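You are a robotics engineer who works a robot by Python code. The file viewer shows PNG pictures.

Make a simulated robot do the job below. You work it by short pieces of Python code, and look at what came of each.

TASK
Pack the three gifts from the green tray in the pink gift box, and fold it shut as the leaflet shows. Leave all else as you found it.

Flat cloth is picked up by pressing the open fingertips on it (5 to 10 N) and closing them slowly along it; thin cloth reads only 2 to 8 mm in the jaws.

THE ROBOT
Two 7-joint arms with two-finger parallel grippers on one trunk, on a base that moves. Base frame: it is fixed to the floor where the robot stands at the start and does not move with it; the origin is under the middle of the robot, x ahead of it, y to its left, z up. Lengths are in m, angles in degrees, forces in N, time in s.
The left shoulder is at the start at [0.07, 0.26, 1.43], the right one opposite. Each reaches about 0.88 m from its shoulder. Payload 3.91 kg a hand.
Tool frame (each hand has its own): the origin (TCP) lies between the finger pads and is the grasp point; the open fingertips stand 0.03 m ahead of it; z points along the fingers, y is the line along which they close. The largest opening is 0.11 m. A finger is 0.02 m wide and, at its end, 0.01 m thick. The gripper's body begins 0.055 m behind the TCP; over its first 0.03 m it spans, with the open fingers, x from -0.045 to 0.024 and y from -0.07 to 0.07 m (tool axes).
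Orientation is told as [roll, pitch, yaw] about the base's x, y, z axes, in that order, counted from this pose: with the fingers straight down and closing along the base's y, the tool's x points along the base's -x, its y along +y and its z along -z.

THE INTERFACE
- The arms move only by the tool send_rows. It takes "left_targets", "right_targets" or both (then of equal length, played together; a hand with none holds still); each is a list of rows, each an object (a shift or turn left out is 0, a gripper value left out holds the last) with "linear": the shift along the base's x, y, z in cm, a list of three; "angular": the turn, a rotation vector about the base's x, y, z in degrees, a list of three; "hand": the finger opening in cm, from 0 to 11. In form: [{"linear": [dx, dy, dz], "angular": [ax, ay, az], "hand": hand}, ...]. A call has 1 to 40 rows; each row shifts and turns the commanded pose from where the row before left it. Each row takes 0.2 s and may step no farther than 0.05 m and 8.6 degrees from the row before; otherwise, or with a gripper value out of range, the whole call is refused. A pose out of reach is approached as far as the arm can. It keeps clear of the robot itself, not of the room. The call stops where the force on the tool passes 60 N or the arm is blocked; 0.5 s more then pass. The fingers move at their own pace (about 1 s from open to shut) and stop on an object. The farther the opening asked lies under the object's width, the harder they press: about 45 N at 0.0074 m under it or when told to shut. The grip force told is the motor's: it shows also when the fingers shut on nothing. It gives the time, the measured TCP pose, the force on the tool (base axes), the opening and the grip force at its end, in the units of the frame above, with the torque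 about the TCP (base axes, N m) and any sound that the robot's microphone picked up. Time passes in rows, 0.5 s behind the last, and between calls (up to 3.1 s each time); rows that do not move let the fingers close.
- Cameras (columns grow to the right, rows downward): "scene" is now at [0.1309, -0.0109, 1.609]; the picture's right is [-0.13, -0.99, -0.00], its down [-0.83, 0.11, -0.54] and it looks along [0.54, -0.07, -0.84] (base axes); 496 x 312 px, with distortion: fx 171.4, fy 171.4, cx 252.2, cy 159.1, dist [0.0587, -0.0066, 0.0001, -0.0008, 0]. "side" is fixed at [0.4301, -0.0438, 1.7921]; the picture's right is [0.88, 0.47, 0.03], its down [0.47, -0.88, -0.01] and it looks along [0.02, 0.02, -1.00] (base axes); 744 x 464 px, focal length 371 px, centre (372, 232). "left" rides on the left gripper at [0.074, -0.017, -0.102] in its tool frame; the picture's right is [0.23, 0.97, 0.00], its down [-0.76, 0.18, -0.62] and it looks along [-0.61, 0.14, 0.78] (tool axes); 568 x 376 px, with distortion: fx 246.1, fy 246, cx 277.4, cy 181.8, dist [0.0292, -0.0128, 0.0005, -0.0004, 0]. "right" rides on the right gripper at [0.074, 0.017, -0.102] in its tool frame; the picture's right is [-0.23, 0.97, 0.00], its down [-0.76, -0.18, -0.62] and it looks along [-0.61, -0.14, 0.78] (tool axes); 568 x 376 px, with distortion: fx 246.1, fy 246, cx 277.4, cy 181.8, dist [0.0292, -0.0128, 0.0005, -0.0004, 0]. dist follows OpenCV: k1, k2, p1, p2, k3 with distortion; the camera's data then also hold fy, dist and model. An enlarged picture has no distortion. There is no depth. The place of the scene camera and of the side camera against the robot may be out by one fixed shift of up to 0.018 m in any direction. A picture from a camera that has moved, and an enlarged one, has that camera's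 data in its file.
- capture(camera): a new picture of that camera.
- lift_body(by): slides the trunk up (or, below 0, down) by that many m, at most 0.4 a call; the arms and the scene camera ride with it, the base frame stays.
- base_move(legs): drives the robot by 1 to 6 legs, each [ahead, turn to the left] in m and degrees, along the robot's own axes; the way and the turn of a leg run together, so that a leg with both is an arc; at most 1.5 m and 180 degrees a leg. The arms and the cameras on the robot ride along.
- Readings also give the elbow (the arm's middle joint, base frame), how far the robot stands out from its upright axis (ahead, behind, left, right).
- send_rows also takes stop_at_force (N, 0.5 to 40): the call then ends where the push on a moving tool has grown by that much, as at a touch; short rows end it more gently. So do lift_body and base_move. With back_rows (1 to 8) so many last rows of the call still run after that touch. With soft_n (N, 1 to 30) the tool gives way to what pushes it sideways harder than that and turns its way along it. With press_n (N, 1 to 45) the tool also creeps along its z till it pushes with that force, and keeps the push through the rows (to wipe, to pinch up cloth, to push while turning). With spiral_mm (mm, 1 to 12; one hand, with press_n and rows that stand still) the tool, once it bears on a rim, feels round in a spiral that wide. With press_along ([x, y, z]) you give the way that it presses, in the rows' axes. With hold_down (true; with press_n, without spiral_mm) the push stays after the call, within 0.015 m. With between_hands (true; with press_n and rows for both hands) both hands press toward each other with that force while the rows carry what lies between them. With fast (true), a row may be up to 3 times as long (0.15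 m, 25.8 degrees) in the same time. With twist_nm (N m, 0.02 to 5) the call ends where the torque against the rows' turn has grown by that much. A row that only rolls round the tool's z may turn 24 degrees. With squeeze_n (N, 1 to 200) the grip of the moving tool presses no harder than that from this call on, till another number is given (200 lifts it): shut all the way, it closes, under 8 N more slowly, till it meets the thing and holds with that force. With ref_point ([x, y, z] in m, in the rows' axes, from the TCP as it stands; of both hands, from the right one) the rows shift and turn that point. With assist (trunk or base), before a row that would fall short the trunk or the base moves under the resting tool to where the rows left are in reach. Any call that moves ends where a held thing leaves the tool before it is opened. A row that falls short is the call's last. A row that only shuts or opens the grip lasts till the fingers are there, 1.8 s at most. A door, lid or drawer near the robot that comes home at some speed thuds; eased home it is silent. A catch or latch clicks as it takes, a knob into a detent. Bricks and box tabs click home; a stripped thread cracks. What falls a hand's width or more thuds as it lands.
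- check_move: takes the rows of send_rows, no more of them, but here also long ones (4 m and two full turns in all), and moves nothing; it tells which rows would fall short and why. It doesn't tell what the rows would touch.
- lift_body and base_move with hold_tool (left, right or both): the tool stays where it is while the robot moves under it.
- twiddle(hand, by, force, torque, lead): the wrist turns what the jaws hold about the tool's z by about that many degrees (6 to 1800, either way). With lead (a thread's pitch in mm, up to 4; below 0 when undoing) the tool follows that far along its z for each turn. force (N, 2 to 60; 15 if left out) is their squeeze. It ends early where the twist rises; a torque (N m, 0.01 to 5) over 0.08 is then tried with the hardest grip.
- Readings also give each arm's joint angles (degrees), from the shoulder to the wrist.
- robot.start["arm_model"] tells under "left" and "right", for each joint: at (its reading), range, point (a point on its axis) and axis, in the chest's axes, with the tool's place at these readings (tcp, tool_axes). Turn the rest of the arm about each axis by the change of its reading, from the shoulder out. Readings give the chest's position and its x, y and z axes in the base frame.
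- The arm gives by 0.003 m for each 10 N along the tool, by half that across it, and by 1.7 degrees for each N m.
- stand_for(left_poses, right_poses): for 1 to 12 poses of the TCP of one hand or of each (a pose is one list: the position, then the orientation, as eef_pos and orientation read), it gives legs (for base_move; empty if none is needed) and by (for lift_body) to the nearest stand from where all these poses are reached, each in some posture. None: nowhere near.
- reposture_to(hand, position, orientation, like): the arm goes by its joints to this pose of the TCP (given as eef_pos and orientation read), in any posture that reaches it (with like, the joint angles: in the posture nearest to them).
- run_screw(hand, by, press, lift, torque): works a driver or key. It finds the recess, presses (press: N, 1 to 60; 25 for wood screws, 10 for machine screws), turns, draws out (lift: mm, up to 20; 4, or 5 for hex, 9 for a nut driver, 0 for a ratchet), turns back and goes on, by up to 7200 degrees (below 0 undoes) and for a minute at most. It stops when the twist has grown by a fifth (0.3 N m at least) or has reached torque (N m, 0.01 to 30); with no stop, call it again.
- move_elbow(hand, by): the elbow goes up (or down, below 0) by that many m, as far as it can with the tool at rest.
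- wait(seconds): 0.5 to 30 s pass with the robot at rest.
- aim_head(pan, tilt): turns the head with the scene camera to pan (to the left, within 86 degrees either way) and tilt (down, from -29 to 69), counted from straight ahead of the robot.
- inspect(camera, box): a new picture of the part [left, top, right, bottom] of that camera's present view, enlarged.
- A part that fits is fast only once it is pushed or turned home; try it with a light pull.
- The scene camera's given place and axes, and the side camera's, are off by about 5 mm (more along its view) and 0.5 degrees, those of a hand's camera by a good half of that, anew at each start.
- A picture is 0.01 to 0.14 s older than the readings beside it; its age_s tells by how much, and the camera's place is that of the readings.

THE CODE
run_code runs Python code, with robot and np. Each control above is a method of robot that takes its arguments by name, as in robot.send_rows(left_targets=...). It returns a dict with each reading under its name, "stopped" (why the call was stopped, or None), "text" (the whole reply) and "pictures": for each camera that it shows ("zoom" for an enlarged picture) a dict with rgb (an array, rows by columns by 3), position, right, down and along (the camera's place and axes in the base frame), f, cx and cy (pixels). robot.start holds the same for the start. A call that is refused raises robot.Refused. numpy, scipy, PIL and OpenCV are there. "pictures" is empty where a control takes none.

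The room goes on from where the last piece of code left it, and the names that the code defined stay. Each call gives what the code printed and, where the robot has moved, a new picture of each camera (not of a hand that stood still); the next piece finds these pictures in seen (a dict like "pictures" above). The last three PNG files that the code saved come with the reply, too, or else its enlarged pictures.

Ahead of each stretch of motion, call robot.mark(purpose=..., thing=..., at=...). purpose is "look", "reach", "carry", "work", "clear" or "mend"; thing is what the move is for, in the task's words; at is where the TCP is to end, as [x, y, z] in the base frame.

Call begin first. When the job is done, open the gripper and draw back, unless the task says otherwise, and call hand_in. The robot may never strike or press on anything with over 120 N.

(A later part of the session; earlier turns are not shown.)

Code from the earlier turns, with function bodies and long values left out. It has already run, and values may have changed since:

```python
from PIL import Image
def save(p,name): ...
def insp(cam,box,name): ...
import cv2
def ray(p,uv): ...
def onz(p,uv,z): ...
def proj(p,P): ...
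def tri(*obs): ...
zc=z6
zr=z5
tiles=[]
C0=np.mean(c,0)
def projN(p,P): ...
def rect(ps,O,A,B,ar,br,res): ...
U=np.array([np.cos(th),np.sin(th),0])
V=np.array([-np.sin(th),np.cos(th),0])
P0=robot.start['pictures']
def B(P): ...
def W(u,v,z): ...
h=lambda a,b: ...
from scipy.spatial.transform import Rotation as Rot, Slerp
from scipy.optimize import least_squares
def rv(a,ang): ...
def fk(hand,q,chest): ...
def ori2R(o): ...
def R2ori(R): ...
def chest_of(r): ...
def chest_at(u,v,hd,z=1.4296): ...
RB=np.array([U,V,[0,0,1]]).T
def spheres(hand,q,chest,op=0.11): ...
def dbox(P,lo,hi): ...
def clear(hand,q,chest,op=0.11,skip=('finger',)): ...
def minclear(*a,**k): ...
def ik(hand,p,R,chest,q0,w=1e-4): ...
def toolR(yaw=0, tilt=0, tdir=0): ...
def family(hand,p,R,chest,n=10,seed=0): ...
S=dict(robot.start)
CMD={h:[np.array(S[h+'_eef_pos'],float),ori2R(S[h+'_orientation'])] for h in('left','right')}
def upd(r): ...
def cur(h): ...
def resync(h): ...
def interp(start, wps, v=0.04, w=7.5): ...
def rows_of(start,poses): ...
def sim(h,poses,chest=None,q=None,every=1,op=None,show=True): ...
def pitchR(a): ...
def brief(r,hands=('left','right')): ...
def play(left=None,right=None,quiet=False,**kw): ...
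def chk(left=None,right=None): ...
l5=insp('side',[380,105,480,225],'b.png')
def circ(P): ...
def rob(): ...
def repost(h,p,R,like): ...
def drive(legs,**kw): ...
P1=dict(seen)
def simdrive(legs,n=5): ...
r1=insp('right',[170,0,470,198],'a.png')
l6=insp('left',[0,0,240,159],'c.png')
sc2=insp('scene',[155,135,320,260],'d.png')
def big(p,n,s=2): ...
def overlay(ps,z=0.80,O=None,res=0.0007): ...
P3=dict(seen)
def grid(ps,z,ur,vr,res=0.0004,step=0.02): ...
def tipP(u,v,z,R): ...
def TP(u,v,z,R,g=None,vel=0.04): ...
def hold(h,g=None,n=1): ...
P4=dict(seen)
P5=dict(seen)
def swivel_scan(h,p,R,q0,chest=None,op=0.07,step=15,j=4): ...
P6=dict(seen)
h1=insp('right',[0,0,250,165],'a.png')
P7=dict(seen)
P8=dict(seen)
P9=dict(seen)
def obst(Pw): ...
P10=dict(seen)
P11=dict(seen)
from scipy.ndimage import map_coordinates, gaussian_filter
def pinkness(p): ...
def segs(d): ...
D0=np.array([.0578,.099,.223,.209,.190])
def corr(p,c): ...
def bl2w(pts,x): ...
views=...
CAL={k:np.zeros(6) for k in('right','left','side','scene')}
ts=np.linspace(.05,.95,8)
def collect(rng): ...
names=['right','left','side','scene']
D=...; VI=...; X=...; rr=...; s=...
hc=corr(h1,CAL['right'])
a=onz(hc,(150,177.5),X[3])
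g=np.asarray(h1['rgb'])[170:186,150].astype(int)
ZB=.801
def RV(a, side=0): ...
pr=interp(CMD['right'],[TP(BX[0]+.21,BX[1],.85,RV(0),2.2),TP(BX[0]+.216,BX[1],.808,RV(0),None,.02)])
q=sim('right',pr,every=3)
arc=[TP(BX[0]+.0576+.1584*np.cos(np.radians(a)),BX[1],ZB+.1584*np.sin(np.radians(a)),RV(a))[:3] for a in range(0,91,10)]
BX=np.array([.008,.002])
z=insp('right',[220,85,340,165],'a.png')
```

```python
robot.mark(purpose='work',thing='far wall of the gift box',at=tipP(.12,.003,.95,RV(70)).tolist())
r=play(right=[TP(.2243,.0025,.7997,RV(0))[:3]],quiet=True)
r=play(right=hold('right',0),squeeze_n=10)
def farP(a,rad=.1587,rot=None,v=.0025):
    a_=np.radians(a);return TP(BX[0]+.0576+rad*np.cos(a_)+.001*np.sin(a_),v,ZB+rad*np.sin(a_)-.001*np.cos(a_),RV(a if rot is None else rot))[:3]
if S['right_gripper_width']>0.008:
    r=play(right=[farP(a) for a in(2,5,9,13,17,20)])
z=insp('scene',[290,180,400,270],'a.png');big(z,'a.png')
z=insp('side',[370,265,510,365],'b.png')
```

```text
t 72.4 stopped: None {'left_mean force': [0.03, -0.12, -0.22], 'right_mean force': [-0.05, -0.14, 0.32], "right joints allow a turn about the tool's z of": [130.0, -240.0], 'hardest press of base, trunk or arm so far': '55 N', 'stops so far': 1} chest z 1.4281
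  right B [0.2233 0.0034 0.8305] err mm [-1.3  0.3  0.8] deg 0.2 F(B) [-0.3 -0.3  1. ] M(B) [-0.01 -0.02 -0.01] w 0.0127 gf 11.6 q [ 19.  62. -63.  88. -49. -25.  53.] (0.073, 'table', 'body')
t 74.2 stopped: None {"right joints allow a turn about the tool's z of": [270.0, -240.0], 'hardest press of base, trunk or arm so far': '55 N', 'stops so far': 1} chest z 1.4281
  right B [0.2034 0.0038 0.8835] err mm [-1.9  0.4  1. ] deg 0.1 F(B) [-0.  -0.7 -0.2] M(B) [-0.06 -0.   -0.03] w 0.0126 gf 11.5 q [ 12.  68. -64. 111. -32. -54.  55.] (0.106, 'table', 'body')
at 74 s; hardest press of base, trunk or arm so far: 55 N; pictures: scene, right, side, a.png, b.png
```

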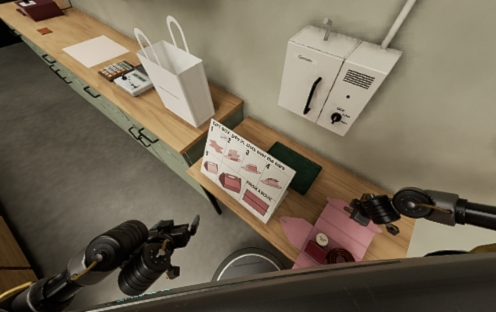

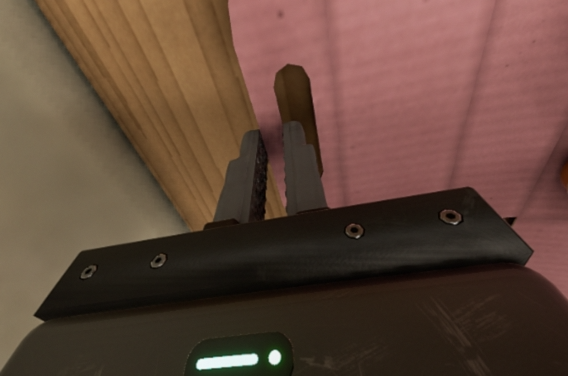

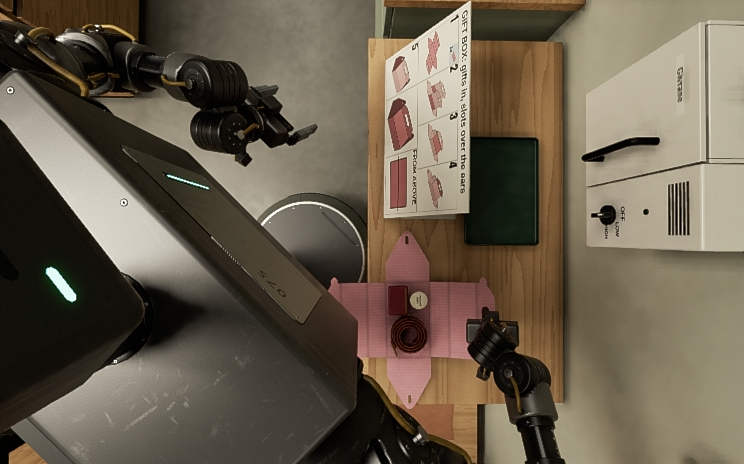

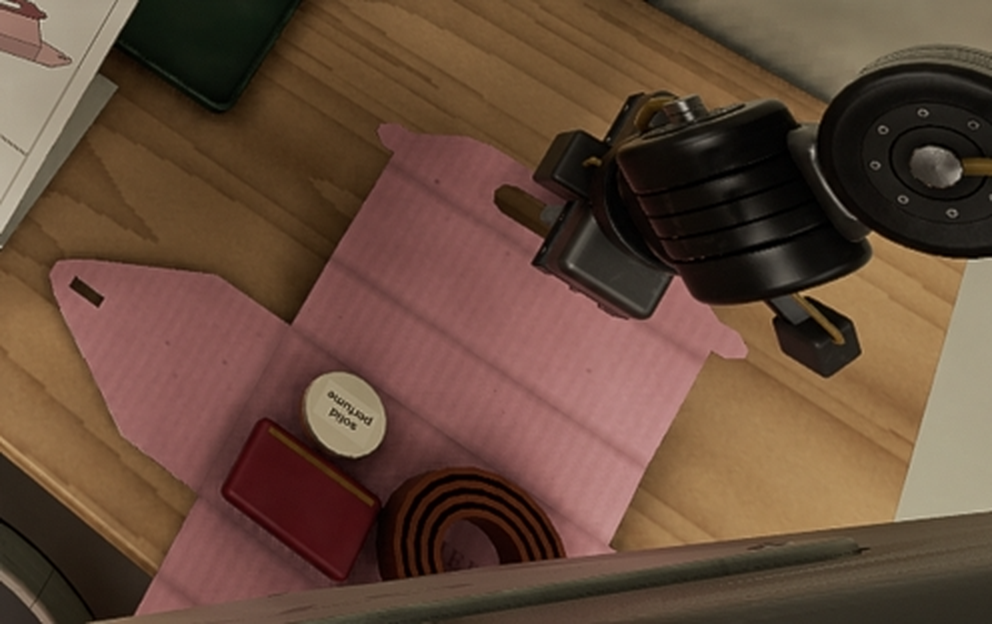

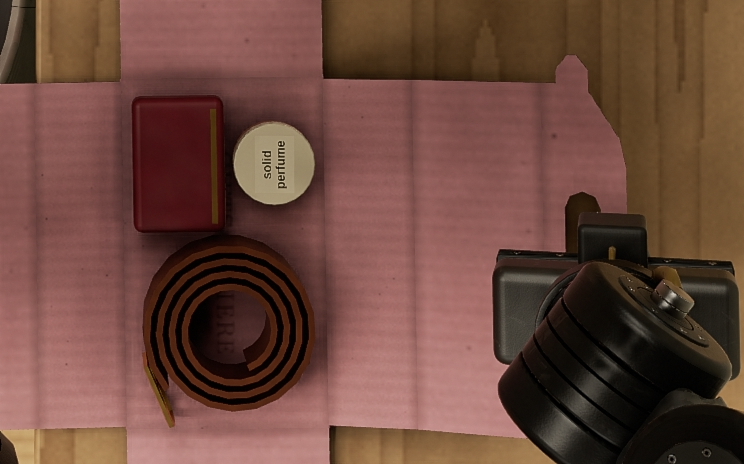

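```python
HW,HL,HE,LW,LR=.0576,.0988,.1015,.051,.0702
PN=['u','v','z','yaw','roll','pitch','fw','fr','fh','nw','nr','nh','le','re']
hh=[(0,HL),(.008,HL),(.008,.107),(.014,.1145),(.0195,.1145),(.0255,.107),(.0255,.096),(.041,.069),(.0443,.054)]
HOLE=[(.0113,.03),(.014,.0365),(.0208,.039),(.0275,.0365),(.0303,.03),(.0303,-.03),(.0275,-.0365),(.0208,-.039),(.014,-.0365),(.0113,-.03)]
ef=[(0,HW),(.05,HW),(.1235,.0145),(.135,.005)]
SLOT=[(.0985,.004),(.1205,.004),(.1205,-.004),(.0985,-.004)]
sym=lambda l:l+[(a,-b) for a,b in l[::-1]]
def panels(x):
    x=dict(zip(PN,x));r=np.radians
    Rb_=RB@rv([0,0,1],r(x['yaw']))@rv([0,-1,0],r(x['roll']))@rv([1,0,0],r(x['pitch']));O=W(x['u'],x['v'],x['z']);eu,ev,ez=Rb_.T;out={}
    out['base']=(O-HW*eu,eu,ev,sym([(0,HE),(2*HW,HE)]),None)
    for s,k in((1,'f'),(-1,'n')):
        o=O+s*HW*eu;a=0
        for nm,L,poly,hole in(('w',LW,sym([(0,HL),(LW,HL)]),None),('r',LR,sym([(0,HL),(LR,HL)]),None),('h',0,sym(hh),HOLE)):
            a+=r(x[k+nm]);d=s*eu*np.cos(a)+ez*np.sin(a);out[k+nm]=(o,d,ev,poly,hole);o=o+L*d
    for s,k in((1,'le'),(-1,'re')):
        a=r(x[k]);out[k]=(O+s*HE*ev,s*ev*np.cos(a)+ez*np.sin(a),eu,sym(ef),SLOT)
    return out
def pt(x,k,a,b):
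    o,d,e,_,_=panels(x)[k];return o+a*d+b*e
x0=np.array([.008,.002,.801,0.1,0,0,0,0,0,0,0,0,0,0.])
SAMP=[]
for k,(o,d,e,poly,hole) in panels(x0).items():
    if k=='base':continue
    for pl_,closed,sg in((poly,False,1),(hole,True,-1)):
        if pl_ is None:continue
        pl_=np.array(pl_+([pl_[0]] if closed else []))
        for a,b in zip(pl_[:-1],pl_[1:]):
            L=np.linalg.norm(b-a)
            if L>.15:continue
            t=(b-a)/L;n=sg*np.array([-t[1],t[0]]);m=max(1,int(L/.006))
            for i in range(m):SAMP.append((k,a+(b-a)*(i+.5)/m,t,n))
SK=np.array([s[0] for s in SAMP]);SP=np.array([s[1] for s in SAMP]);ST=np.array([s[2] for s in SAMP]);SN=np.array([s[3] for s in SAMP])
def samp3(x,off=None):
    P=np.zeros((len(SAMP),3));L=SP if off is None else SP+off
    for k,(o,d,e,_,_) in panels(x).items():
        m=SK==k;P[m]=o+L[m,:1]*d+L[m,1:]*e
    return P
SHIFT=.0018*U-.0015*V
def cal(p,cam):
    if cam=='right':return p
    q=corr(p,CAL[cam]);q['position']=q['position']+SHIFT*(cam!='left');return q
def shot(cam,x=None,pad=0.1,keys=None):
    p=robot.capture(camera=cam)['pictures'][cam];H,Wd=np.asarray(p['rgb']).shape[:2]
    P=samp3(XB if x is None else x)
    if keys:P=P[np.isin(SK,keys)]
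    a,b,w=projN(dict(cal(p,cam),dist=None),P);m=(w>.02)&(a>0)&(a<Wd)&(b>0)&(b<H)
    if m.sum()<3:return cal(p,cam)
    l,r_,t,bo=a[m].min(),a[m].max(),b[m].min(),b[m].max();d=pad*max(r_-l,bo-t)
    box=[int(max(0,l-d)),int(max(0,t-d)),int(min(Wd,r_+d)),int(min(H,bo+d))]
    return cal(robot.inspect(camera=cam,box=box)['pictures']['zoom'],cam)
def masks(p):
    a=gaussian_filter(np.asarray(p['rgb']).astype(float),(.6,.6,0))+2;bg=a[...,2]/a[...,1];rg=a[...,0]/a[...,1]
    pink=(bg>.86)&(bg<1.25)&(rg>1.22)&(rg<2.1)&(a[...,0]>45)
    back=((bg<=.86)&(rg>1.1)&(rg<1.9)&(a[...,0]>30))|((a[...,1]>105)&(rg<=1.22))
    return pink,back
def fitbox(ps,x,free,rngs=(.012,.007,.004,.003),pts=(),prior=None):
    x=np.array(x,float);idx=[PN.index(f) for f in free];MK=[masks(p) for p in ps];xs=x.copy()
    sc=np.array([.01,.01,.005,5,5,5]+[25]*8)
    for rng in rngs:
        ob=[];P=samp3(x);Pt=samp3(x,ST*.001);Pn=samp3(x,SN*.001)
        for p,(pk,bk) in zip(ps,MK):
            a,b,w=projN(p,P);c=np.c_[a,b].astype(float);t=np.array(projN(p,Pt)[:2]).T-c;n=np.c_[-t[:,1],t[:,0]];n/=np.linalg.norm(n,axis=1)[:,None]+1e-12
            n*=np.sign((n*(np.array(projN(p,Pn)[:2]).T-c)).sum(1))[:,None];H,Wd=pk.shape;I=[];Q=[]
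            for i in range(len(P)):
                if w[i]<.03:continue
                R_=max(3,rng*p['f']/w[i]);o=np.arange(-R_-3,R_+3,.5);xy=np.round(c[i]+o[:,None]*n[i]).astype(int)
                if xy.min()<0 or xy[:,0].max()>=Wd or xy[:,1].max()>=H:continue
                s1=pk[xy[:,1],xy[:,0]];s2=bk[xy[:,1],xy[:,0]]
                cr=[j for j in np.where(s1[:-1]&~s1[1:])[0] if 3<=j<len(o)-6 and s1[j-3:j].all() and s2[j+4:j+7].all()]
                if cr:j=min(cr,key=lambda j:abs(o[j]));I.append(i);Q.append(c[i]+(o[j]+.25)*n[i])
            if I:ob.append((p,np.array(I),np.array(Q),n[I],w[I]/p['f']))
        def f(y):
            z=x.copy();z[idx]=y;P=samp3(z);r=[]
            for p,I,Q,n,k in ob:
                q=P[I]-p['position'];w=q@p['along'];c=np.c_[p['f']*(q@p['right'])/w+p['cx'],p['f']*(q@p['down'])/w+p['cy']] if p.get('dist') is None else np.array([proj(p,a) for a in P[I]])
                r.append(((c-Q)*n).sum(1)*k/.001)
            for p,uv,k,a,b in pts:
                Pp=pt(z,k,a,b);r.append(np.tile((proj(p,Pp)-uv)*((Pp-p['position'])@p['along'])/p['f']/.001,4))
            if prior:r.append(np.array(prior(dict(zip(PN,z)))))
            return np.concatenate(r+[(y-xs[idx])/sc[idx]])
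        s=least_squares(f,x[idx],loss='cauchy' if rng<.005 else 'soft_l1',x_scale=sc[idx]);x[idx]=s.x
    print([len(o[1]) for o in ob],'med mm %.2f'%np.median(abs(s.fun)),' '.join('%s=%.1f'%(n,v*(1000 if i<3 else 1)) for i,(n,v) in enumerate(zip(PN,x))))
    return x
def draw(p,x,h=560):
    im=np.asarray(p['rgb']).astype(np.uint8);s=h/im.shape[0];im=cv2.resize(im,None,fx=s,fy=s,interpolation=cv2.INTER_CUBIC)
    if x is None:return im
    for k,(o,d,e,poly,hole) in panels(x).items():
        for pl_ in(poly,hole):
            if pl_ is None:continue
            P=np.array([o+a*d+b*e for a,b in pl_]);P=np.vstack([np.linspace(a,b,6) for a,b in zip(P,np.roll(P,-1,0))]);a,b,w=projN(dict(p,dist=None),P)
            for i in range(len(P)-1):
                if min(w[i],w[i+1])>.02:cv2.line(im,(int((a[i]+.5)*s*8-4),int((b[i]+.5)*s*8-4)),(int((a[i+1]+.5)*s*8-4),int((b[i+1]+.5)*s*8-4)),(0,255,255),1,cv2.LINE_AA,3)
    return im
def show(ps,x,name='a.png',h=520):
    ims=[draw(p,x,h) for p in ps];w=max(i.shape[1] for i in ims);ims=[np.pad(i,((0,0),(0,w-i.shape[1]),(0,0))) for i in ims]
    if len(ims)%2 and len(ims)>1:ims.append(ims[0]*0)
    Image.fromarray(np.vstack([np.hstack(ims[i:i+2]) for i in range(0,len(ims),2)])).save(name)
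def setx(x,**k):
    x=np.array(x,float)
    for a,b in k.items():x[PN.index(a)]=b
    return x
XB=setx(x0,fw=20)
ps=[shot(c) for c in('side','scene','right')]
XB=fitbox(ps,XB,['u','v','z','yaw','roll','fw','fr','fh','nw','nr'])
show(ps,XB)
```

```text
[201, 77, 30] med mm 0.49 u=6.8 v=1.9 z=803.4 yaw=0.0 roll=4.7 pitch=0.0 fw=4.9 fr=9.2 fh=15.1 nw=3.2 nr=-3.4 nh=0.0 le=0.0 re=0.0
at 74 s; hardest press of base, trunk or arm so far: 55 N; pictures: a.png
```

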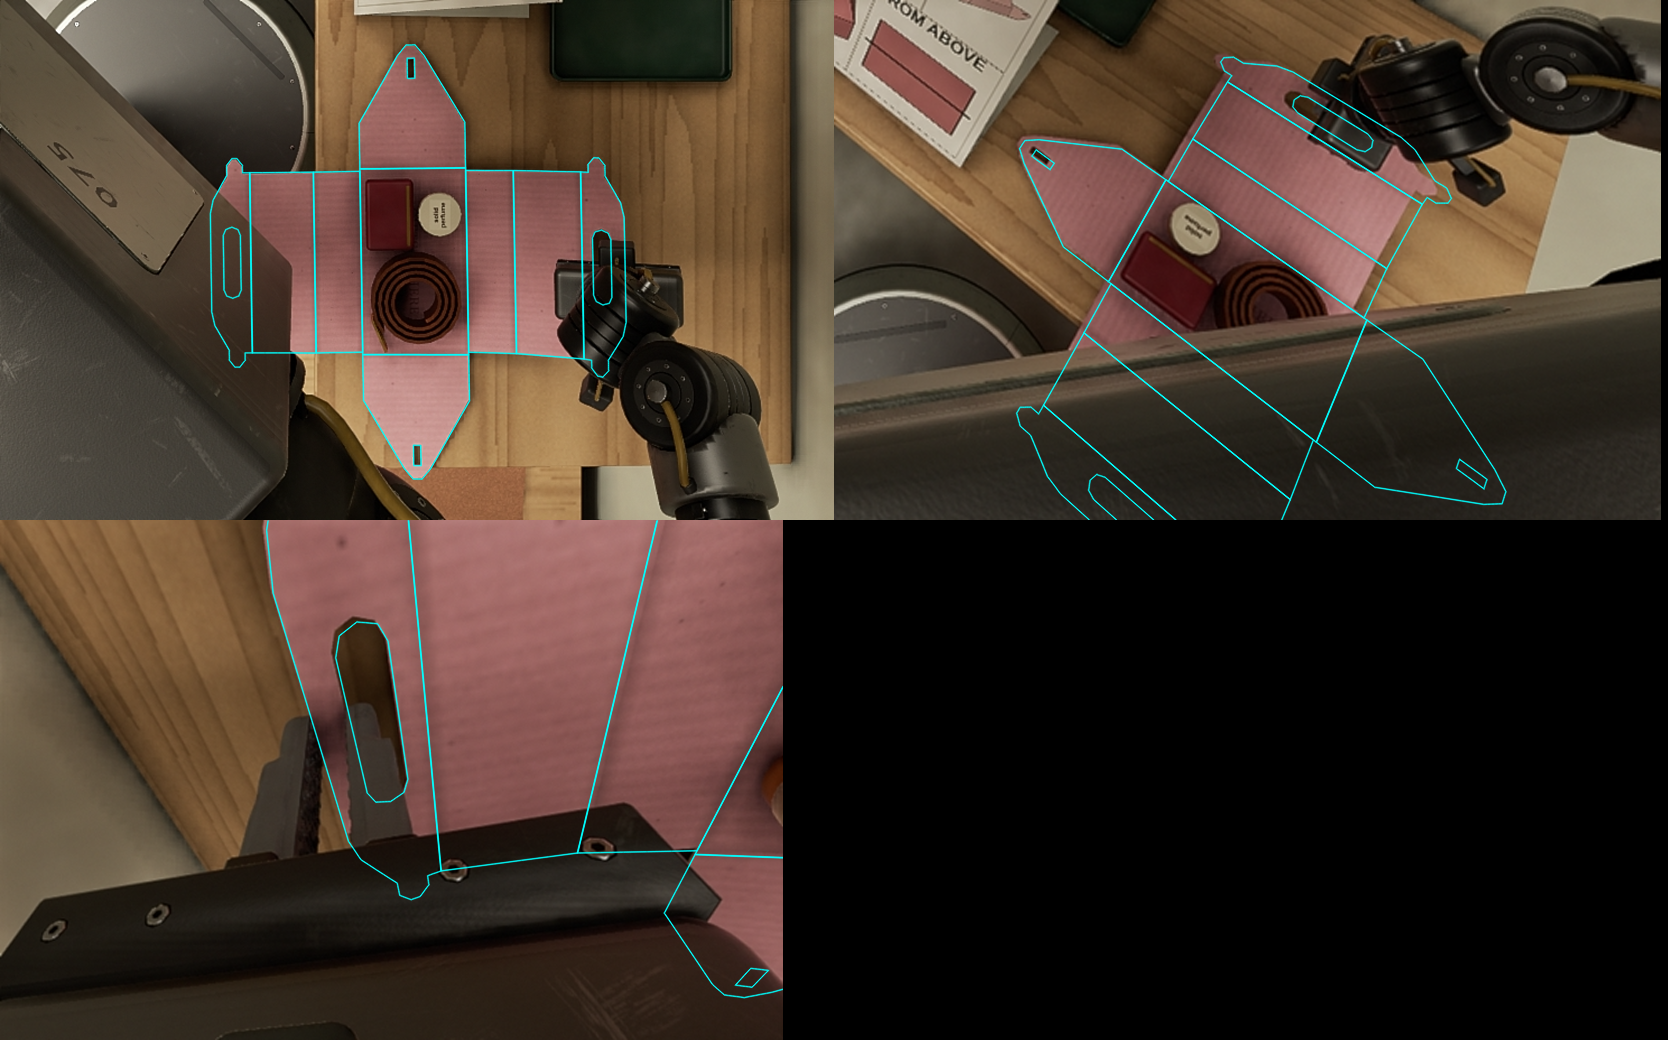

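```python
views=[('side',t) for t in tiles]+[('scene',p) for p in(zc,sc2,P1['scene'],P3['scene'],P4['scene'],P6['scene'],P8['scene'],P9['scene'],P11['scene'])]
def cal2(p,cam,z):
    q=corr(p,z[3:9] if cam=='side' else z[9:15]);q['position']=q['position']+z[:3];return q
xf=setx(x0,z=.802)
sA=robot.inspect(camera='scene',box=[255,125,365,235])['pictures']['zoom'];big(sA,'b.png');big(sc2,'c.png')
big(zc,'a.png')
```

```text
at 74 s; hardest press of base, trunk or arm so far: 55 N; pictures: b.png, c.png, a.png
```

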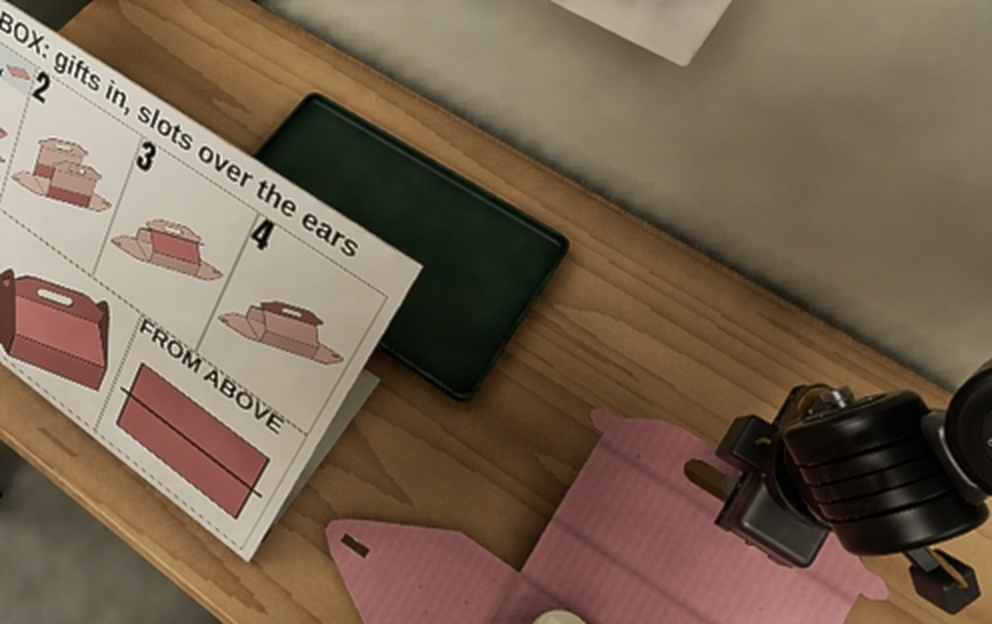

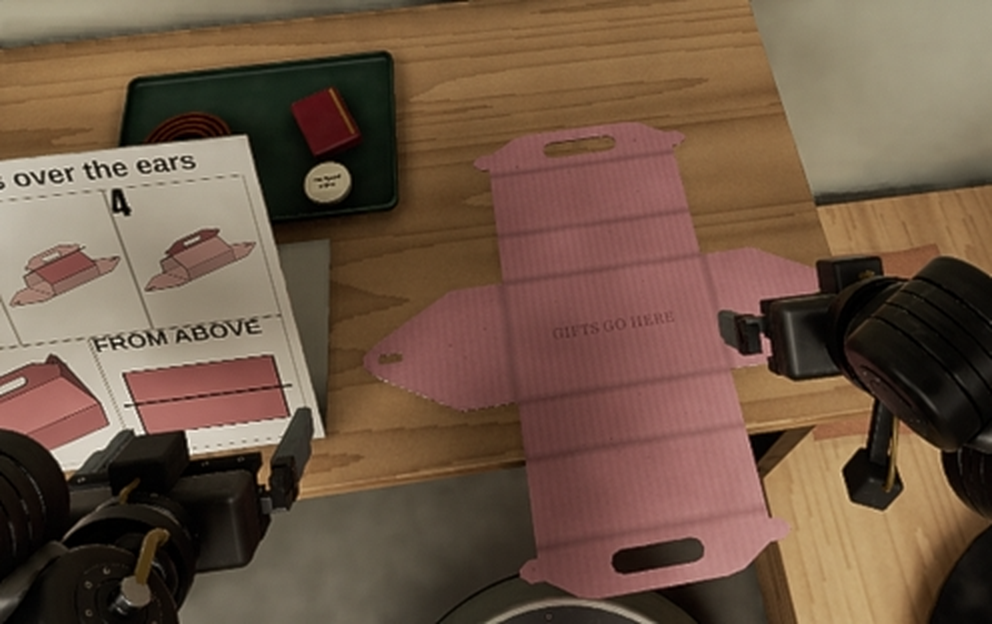

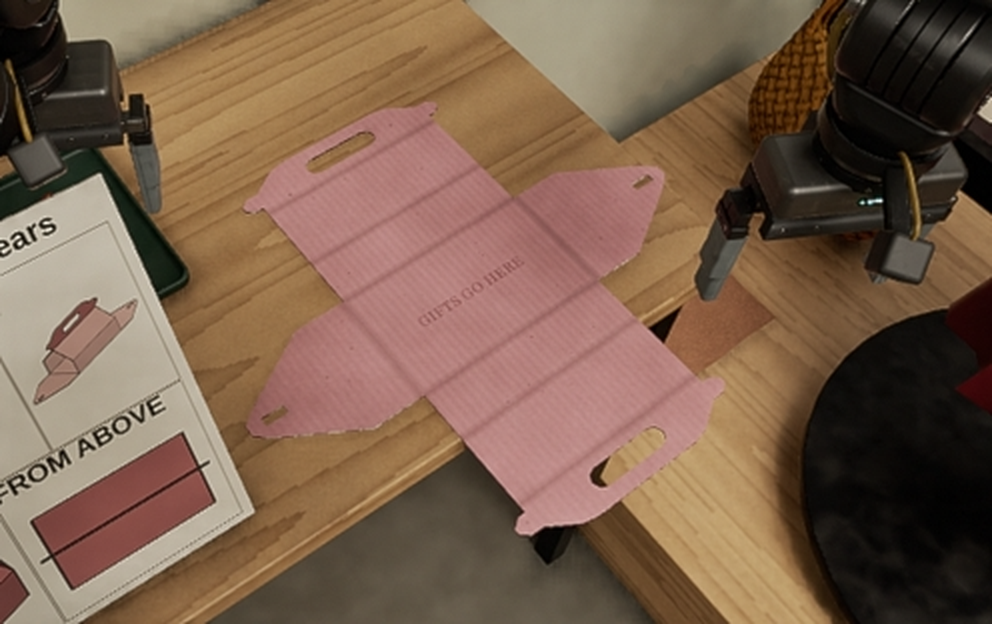

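```python
h=lambda a,b:np.array([(a+.5)/2-.5,(b+.5)/2-.5])
kn={'slotL':pt(xf,'le',.1095,0),'slotR':pt(xf,'re',.1095,0),'holeF':pt(xf,'fh',.0208,0),'holeN':pt(xf,'nh',.0208,0),'FL':pt(xf,'fw',0,HL),'FR':pt(xf,'fw',0,-HL),'NL':pt(xf,'nw',0,HL),'NR':pt(xf,'nw',0,-HL)}
ob=[(zc,'slotL',h(274,414)),(zc,'slotR',h(642,181)),(zc,'holeF',h(340,152)),(zc,'holeN',h(628,457)),(zc,'FL',h(342,301)),(zc,'FR',h(512,197)),(zc,'NL',h(426,397)),(zc,'NR',h(599,280)),
(sc2,'slotL',h(390,358)),(sc2,'holeF',h(579,145)),(sc2,'holeN',h(658,555)),(sc2,'FL',h(501,283)),(sc2,'FR',h(702,253)),(sc2,'NL',h(516,401)),(sc2,'NR',h(731,367))]
fr=[[(zc,h(243,513)),(sc2,h(325,437)),(sA,h(248,560)),(l5,None)],[(zc,h(102,173)),(sc2,h(247,134)),(sA,h(423,265))],[(sc2,h(330,240)),(sA,h(380,378))]]
def calS(p,z):
    q=corr(p,z[3:9]);q['position']=q['position']+z[:3];return q
def f(z):
    r=[(proj(calS(p,z),kn[k])-uv)/p['f']/.001 for p,k,uv in ob]
    for g in fr:
        o=[(calS(p,z),uv) for p,uv in g if uv is not None];P,_=tri(*o);r+=[(proj(p,P)-uv)/p['f']/.001 for p,uv in o]
    return np.concatenate(r+[z/np.r_[[.01]*3,[.008]*3,[.008]*3]])
s=least_squares(f,np.zeros(9),x_scale=.005);ZS=s.x;print(ZS,s.fun.round(1))
for g in fr:print(B(tri(*[(calS(p,ZS),uv) for p,uv in g if uv is not None])[0]))
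_cal=cal
def cal(p,cam): return calS(p,ZS) if cam=='scene' else _cal(p,cam)
XB=setx(x0,fw=12,roll=4,z=.805,nw=4)
ps=[shot(c) for c in('side','scene','right')]
XB=fitbox(ps,XB,['u','v','z','yaw','roll','fw','fr','fh','nw','nr'],prior=lambda d:[(d['roll']+d['fw']+d['fr']+d['fh']-20)/1]*20)
show(ps+[cal(P11['scene'],'scene')],XB)
```

```text
[ 0.0084  0.0002 -0.0109 -0.0013  0.0056  0.0048  0.0092 -0.0023 -0.0068] [-1.1  1.3  0.2  0.6 -0.6  0.2  0.9 -0.9  0.4  0.2  0.8  0.7 -2.5 -2.5
 -1.5 -0.7 -1.5 -0.   0.2  0.7  0.9  1.   1.7 -0.7 -0.9  0.3  1.5  0.4
  0.3  0.5  4.   2.7 -1.4 -3.   0.2 -2.1 -1.4 -1.   0.1  0.2 -0.1  1.6
  0.1 -0.7 -0.5  0.5  0.8  0.  -1.1 -0.2  0.7  0.6  1.1 -0.3 -0.9]
[-0.0482  0.2755  0.7879]
[0.0964 0.2667 1.0618]
[0.1481 0.2702 0.7809]
[199, 145, 36] med mm 0.48 u=6.7 v=2.0 z=803.1 yaw=0.1 roll=2.7 pitch=0.0 fw=5.4 fr=11.3 fh=0.5 nw=-3.9 nr=3.3 nh=0.0 le=0.0 re=0.0
at 74 s; hardest press of base, trunk or arm so far: 55 N; pictures: a.png
```

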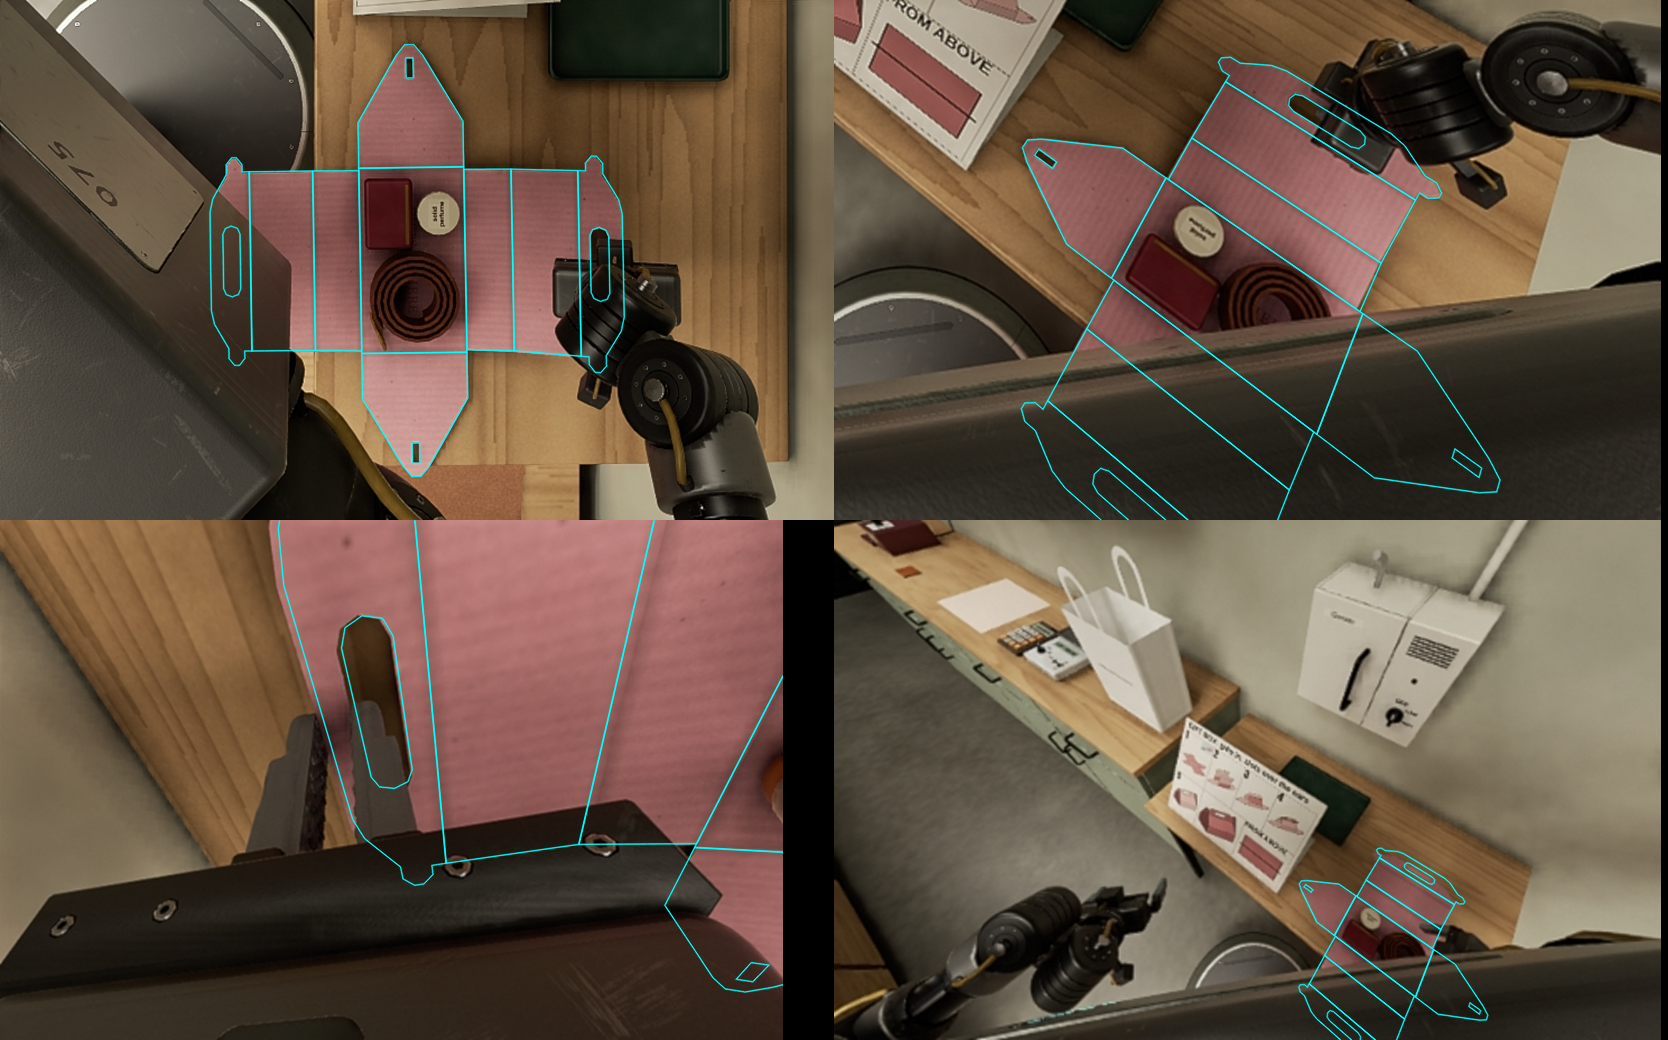

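```python
def gray(im):
    g=cv2.cvtColor(im,cv2.COLOR_RGB2GRAY).astype(np.float32);g=np.log(g+8);return cv2.GaussianBlur(g,(0,0),1.2)-cv2.GaussianBlur(g,(0,0),8)
def feat(p):
    a=np.asarray(p['rgb']).astype(np.float32)+3;return np.clip((a[...,2]/a[...,1]-.62)/.36,0,1)
# sub-pixel edge samples of the flat blank in every stored picture
allv=[('right',p) for p in[zr,r1,P3['right'],P5['right'],h1,P7['right'],P8['right'],P10['right'],P11['right']]]+[('left',p) for p in[P0['left'],P1['left'],l6]]+[('side',t) for t in tiles]+[('scene',p) for p in(zc,sc2,P1['scene'],P3['scene'],P4['scene'],P6['scene'],P8['scene'],P9['scene'],P11['scene'])]
def cal3(p,cam,Z):
    k=names.index(cam);q=corr(p,Z[6*k:6*k+6])
    if cam in('side','scene'):q['position']=q['position']+Z[24:27]
    return q
Z=np.r_[np.zeros(6),CAL['left'],CAL['side'],np.zeros(9)];XF=np.array([.0075,.002,0.002,.802,1.0,1.0])
flat=(samp3(setx(x0,u=0,v=0,yaw=0))-C0)@RB[:,:2];flatN=((samp3(setx(x0,u=0,v=0,yaw=0),SN*1.)-C0)@RB[:,:2]-flat)
for rng in(.010,.006,.005):
    O=[]
    for vi,(cam,p) in enumerate(allv):
        a=np.asarray(p['rgb']).astype(float)+3;pk=a[...,2]/a[...,1];rg=a[...,0]/a[...,1];pc=cal3(p,cam,Z);H,Wd=pk.shape
        for c,n in zip(flat,flatN):
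            if c[0]<-.105:continue
            cw=bl2w(c[None]*XF[4:],XF)[0];dv=pc['position']-cw;nw=n[0]*U+n[1]*V;vis=dv@nw/dv[2]
            R_=max(rng,2.2*np.linalg.norm(dv)/p['f']);o=np.linspace(-R_,R_,121);x,y,w=projN(pc,bl2w(c*XF[4:]+o[:,None]*n,XF))
            if w.min()<0.03 or x.min()<2 or y.min()<2 or x.max()>Wd-3 or y.max()>H-3 or np.linalg.norm(dv)/w.mean()>1.9 or vis>.25: continue
            pr_=map_coordinates(pk,[y,x],order=1);a_,b_=pr_[:8].mean(),pr_[-8:].mean();rr=map_coordinates(rg,[y,x],order=1)
            if not(.9<a_<1.25 and .4<b_<.8 and rr.min()>1.15 and rr.max()<2.1):continue
            cr=np.where((pr_[:-1]>(a_+b_)/2)!=(pr_[1:]>(a_+b_)/2))[0]
            if len(cr)!=1:continue
            i=cr[0];_,d=ray(p,((x[i]+x[i+1])/2,(y[i]+y[i+1])/2));O.append(np.r_[vi,c,n,np.array([p['right'],p['down'],p['along']])@d,max(.0008,.4*w.mean()/p['f'])])
    O=np.array(O)
    def res(z,raw=False):
        X=z[:6];r=np.zeros(len(O))
        for vi,(cam,p) in enumerate(allv):
            m=O[:,0]==vi;pc=cal3(p,cam,z[6:]);d=O[m,5:8]@np.array([pc['right'],pc['down'],pc['along']])
            P=pc['position']+d*((X[3]-pc['position'][2])/d[:,2])[:,None];u=(P-C0)@U-X[0];v=(P-C0)@V-X[1];c,s=np.cos(X[2]),np.sin(X[2])
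            r[m]=((np.c_[c*u+s*v,-s*u+c*v]-O[m,1:3]*X[4:])*O[m,3:5]).sum(1)
        if raw:return r
        sig=np.r_[[.0007]*3,[.002]*3,[.0015]*3,[.003]*3,[.005]*3,[.006]*3,[.008]*3,[.006]*3,[.008]*3]
        return np.r_[r/O[:,8]/1.5,z[6:]/sig,(X[4:]-1)/.01]
    s=least_squares(res,np.r_[XF,Z],loss='soft_l1',x_scale=.003);XF,Z=s.x[:6],s.x[6:];rr=res(s.x,True)
    print(len(O),XF)
print(Z[:24].reshape(4,6),Z[24:]);print([(allv[v][0],int((O[:,0]==v).sum()),round(float(np.sqrt(np.mean(rr[O[:,0]==v]**2))*1000),1)) for v in sorted(set(O[:,0].astype(int)))])
def cal(p,cam): return p if cam=='right' else cal3(p,cam,Z)
p_,R_=cur('right');gp=p_+.029*R_[:,2]
XB=setx(x0,fw=10,roll=5,z=.806,nw=4)
ps=[shot(c) for c in('side','scene','right')]
XB=fitbox(ps,XB,['u','v','z','yaw','roll','fw','fr','fh','nw','nr'],prior=lambda d:[(d['roll']+d['fw']+d['fr']+d['fh']-20)/1]*20+[(d['z']-.801-HW*np.sin(np.radians(d['roll'])))/.001]*10+list((pt([d[n] for n in PN],'fh',.0373,0)-gp)/.001)*10)
show(ps,XB)
```

```text
1845 [0.0077 0.0021 0.0001 0.8025 0.9937 0.9962]
2112 [0.0075 0.0021 0.0002 0.8026 0.9957 0.997 ]
2113 [0.0074 0.0022 0.0002 0.8026 0.9958 0.9971]
[[ 0.0018  0.0017  0.0008 -0.0014  0.0001  0.0052]
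 [ 0.0012 -0.0009  0.0019  0.0024 -0.0017 -0.0013]
 [-0.0043 -0.0023 -0.0014  0.0031  0.0011 -0.0034]
 [-0.0063  0.0064  0.0072  0.0035  0.0035 -0.0065]] [ 0.0116  0.0009 -0.0053]
[('right', 78, 0.8), ('right', 94, 0.8), ('right', 22, 0.5), ('right', 30, 2.1), ('right', 46, 0.5), ('right', 56, 0.7), ('right', 29, 0.3), ('right', 43, 0.9), ('right', 102, 0.5), ('left', 35, 0.7), ('left', 62, 0.4), ('left', 82, 0.7), ('side', 20, 0.2), ('side', 26, 0.3), ('side', 72, 0.3), ('side', 81, 0.3), ('side', 81, 0.2), ('side', 79, 0.2), ('scene', 153, 0.3), ('scene', 172, 0.4), ('scene', 117, 1.2), ('scene', 86, 0.7), ('scene', 60, 1.1), ('scene', 120, 0.8), ('scene', 114, 0.8), ('scene', 132, 0.6), ('scene', 121, 1.3)]
[202, 143, 30] med mm 0.50 u=6.5 v=1.4 z=802.0 yaw=0.0 roll=1.0 pitch=0.0 fw=18.3 fr=0.5 fh=0.3 nw=-8.1 nr=4.0 nh=0.0 le=0.0 re=0.0
at 74 s; hardest press of base, trunk or arm so far: 55 N; pictures: a.png
```

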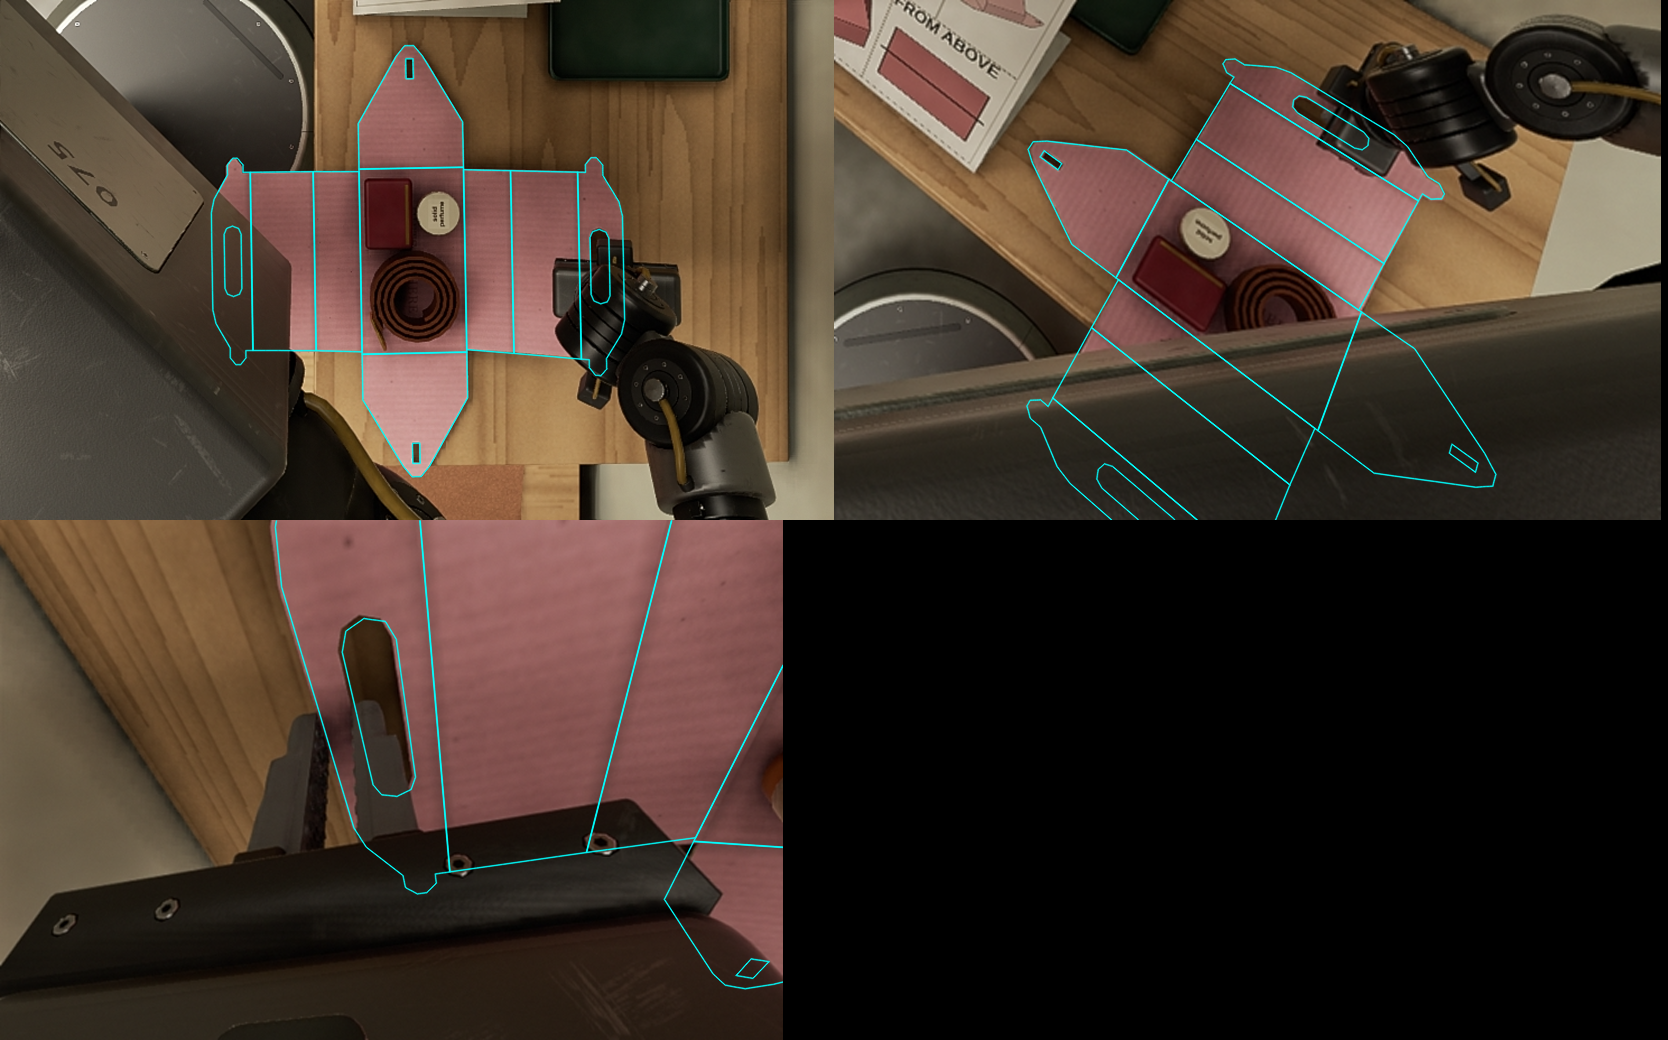

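```python
HW,LW,LR=.0574,.0508,.0699
BX=np.array([.0072,.002])
arc=[farP(a,rad=.158) for a in range(23,80,3)]
q=sim('right',arc)
for a in(35,45,60):
    print(a);w=farP(a);swivel_scan('right',w[0],w[1],S['right_joint angles'],j=2,step=20)
```

```text
0 [0.199 0.003 0.889] 0.0 [ 10.  69. -66. 114. -26. -59.  52.] (0.109, 'table', 'body')
1 [0.194 0.002 0.896] 0.0 [  9.  69. -67. 116. -18. -64.  46.] (0.113, 'table', 'body')
2 [0.189 0.002 0.903] 0.0 [  9.  69. -72. 118.  -4. -68.  37.] (0.115, 'table', 'body')
3 [0.183 0.002 0.909] 0.0 [ 10.  68. -82. 119.  22. -71.  19.] (0.117, 'table', 'body')
4 [0.178 0.002 0.915] 0.0 [ 11.  64. -92. 120.  60. -72. -12.] (0.119, 'table', 'body')
5 [0.171 0.003 0.921] 0.0 [ -6.  55. -71. 120.  82. -67. -45.] (0.12, 'table', 'body')
6 [0.165 0.003 0.927] 0.0 [-20.  45. -49. 121.  82. -60. -62.] (0.121, 'table', 'body')
7 [0.158 0.002 0.932] 0.0 [-25.  39. -42. 122.  82. -55. -70.] (0.122, 'table', 'body')
8 [0.151 0.002 0.936] 0.0 [-28.  35. -38. 122.  82. -49. -75.] (0.122, 'table', 'body')
9 [0.144 0.002 0.941] 0.0 [-30.  32. -37. 123.  82. -44. -77.] (0.122, 'table', 'body')
10 [0.137 0.002 0.945] 0.0 [-31.  29. -36. 123.  82. -38. -79.] (0.121, 'table', 'body')
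11 [0.129 0.002 0.948] 0.0 [-33.  27. -36. 122.  82. -33. -79.] (0.12, 'table', 'body')
12 [0.121 0.003 0.951] 0.0 [-34.  25. -36. 122.  82. -28. -79.] (0.118, 'table', 'body')
13 [0.113 0.003 0.954] 0.0 [-35.  24. -36. 121.  82. -23. -79.] (0.116, 'table', 'body')
14 [0.105 0.002 0.956] 0.0 [-36.  22. -36. 119.  82. -18. -78.] (0.113, 'table', 'body')
15 [0.097 0.002 0.958] 0.0 [-36.  20. -37. 118.  82. -13. -78.] (0.111, 'table', 'body')
16 [0.089 0.003 0.96 ] 0.0 [-37.  19. -37. 116.  82.  -8. -77.] (0.107, 'table', 'body')
17 [0.08  0.003 0.961] 0.0 [-38.  17. -37. 114.  82.  -4. -75.] (0.104, 'table', 'body')
18 [0.072 0.002 0.961] 0.0 [-38.  15. -36. 111.  82.   1. -74.] (0.1, 'table', 'body')
35
    [  39.   62. -128.  120.   58.  -75.    6.] (0.12, 'table', 'body')
    [  23.   64. -108.  120.   60.  -73.   -5.] (0.12, 'table', 'body')
    [  8.  63. -88. 120.  59. -72. -13.] (0.12, 'table', 'body')
    [ -6.  61. -68. 120.  57. -70. -22.] (0.12, 'table', 'body')
    [-19.  54. -48. 120.  53. -68. -31.] (0.12, 'table', 'body')
    [-29.  44. -28. 120.  47. -66. -42.] (0.12, 'table', 'body')
    [-33.  26.  -8. 121.  36. -64. -57.] (0.12, 'table', 'body')
    [-31.   6.  12. 121.  22. -61. -73.] (0.12, 'table', 'body')
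    [-23. -13.  32. 121.   8. -60. -87.] (0.12, 'table', 'body')
45
    [  52.   55. -131.  124.  -35.  -97.   97.] (0.122, 'table', 'body')
    [  40.   58. -111.  123.  -51.  -98.  101.] (0.122, 'table', 'body')
    [ 26.  59. -91. 123. -65. -99. 105.] (0.122, 'table', 'body')
    [  13.   57.  -71.  122.  -79. -101.  107.] (0.122, 'table', 'body')
60
    [  53.   46. -145.  125.  -13. -113.   91.] (0.121, 'table', 'body')
at 74 s; hardest press of base, trunk or arm so far: 55 N; pictures: none, as the robot has not moved
```

```python
arc=[farP(a,rad=.1575) for a in [23,26,28,30,32,34,36,38,40,43,46,50,54,58,62,66,70]]
if chk(right=arc):
    r=play(right=arc)
    XB=setx(XB,fw=70,nw=0,nr=0)
    ps=[shot(c) for c in('side','scene','right')]
    XB=fitbox(ps,XB,['u','v','z','yaw','roll','fw','fr','fh'],prior=lambda d:[(d['z']-.801-HW*np.sin(np.radians(d['roll'])))/.001]*10)
    show(ps,XB)
```

```text
every row is in reach
t 77.6 stopped: stopped in row 5 (right hand): the held thing left the tool; the commanded pose is now the measured one {"right joints allow a turn about the tool's z of": [120.0, -240.0], 'hardest press of base, trunk or arm so far': '55 N', 'stops so far': 1, 'stopped in row 5 (right hand)': 'the held thing left the tool; the commanded pose is now the measured one'} chest z 1.4278
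  right B [0.1837 0.0037 0.9053] err mm [0. 0. 0.] deg 0.0 F(B) [0.6 0.1 0.3] M(B) [-0.04  0.03  0.03] w 0.01 gf 0.2 q [-33.  33.  -5. 119.  11. -68. -30.] (0.115, 'table', 'body')
[160, 100, 4] med mm 0.81 u=4.2 v=2.5 z=798.9 yaw=0.2 roll=-1.9 pitch=0.0 fw=11.6 fr=76.4 fh=-15.9 nw=0.0 nr=0.0 nh=0.0 le=0.0 re=0.0
at 78 s; hardest press of base, trunk or arm so far: 55 N; pictures: scene, right, side, a.png
```

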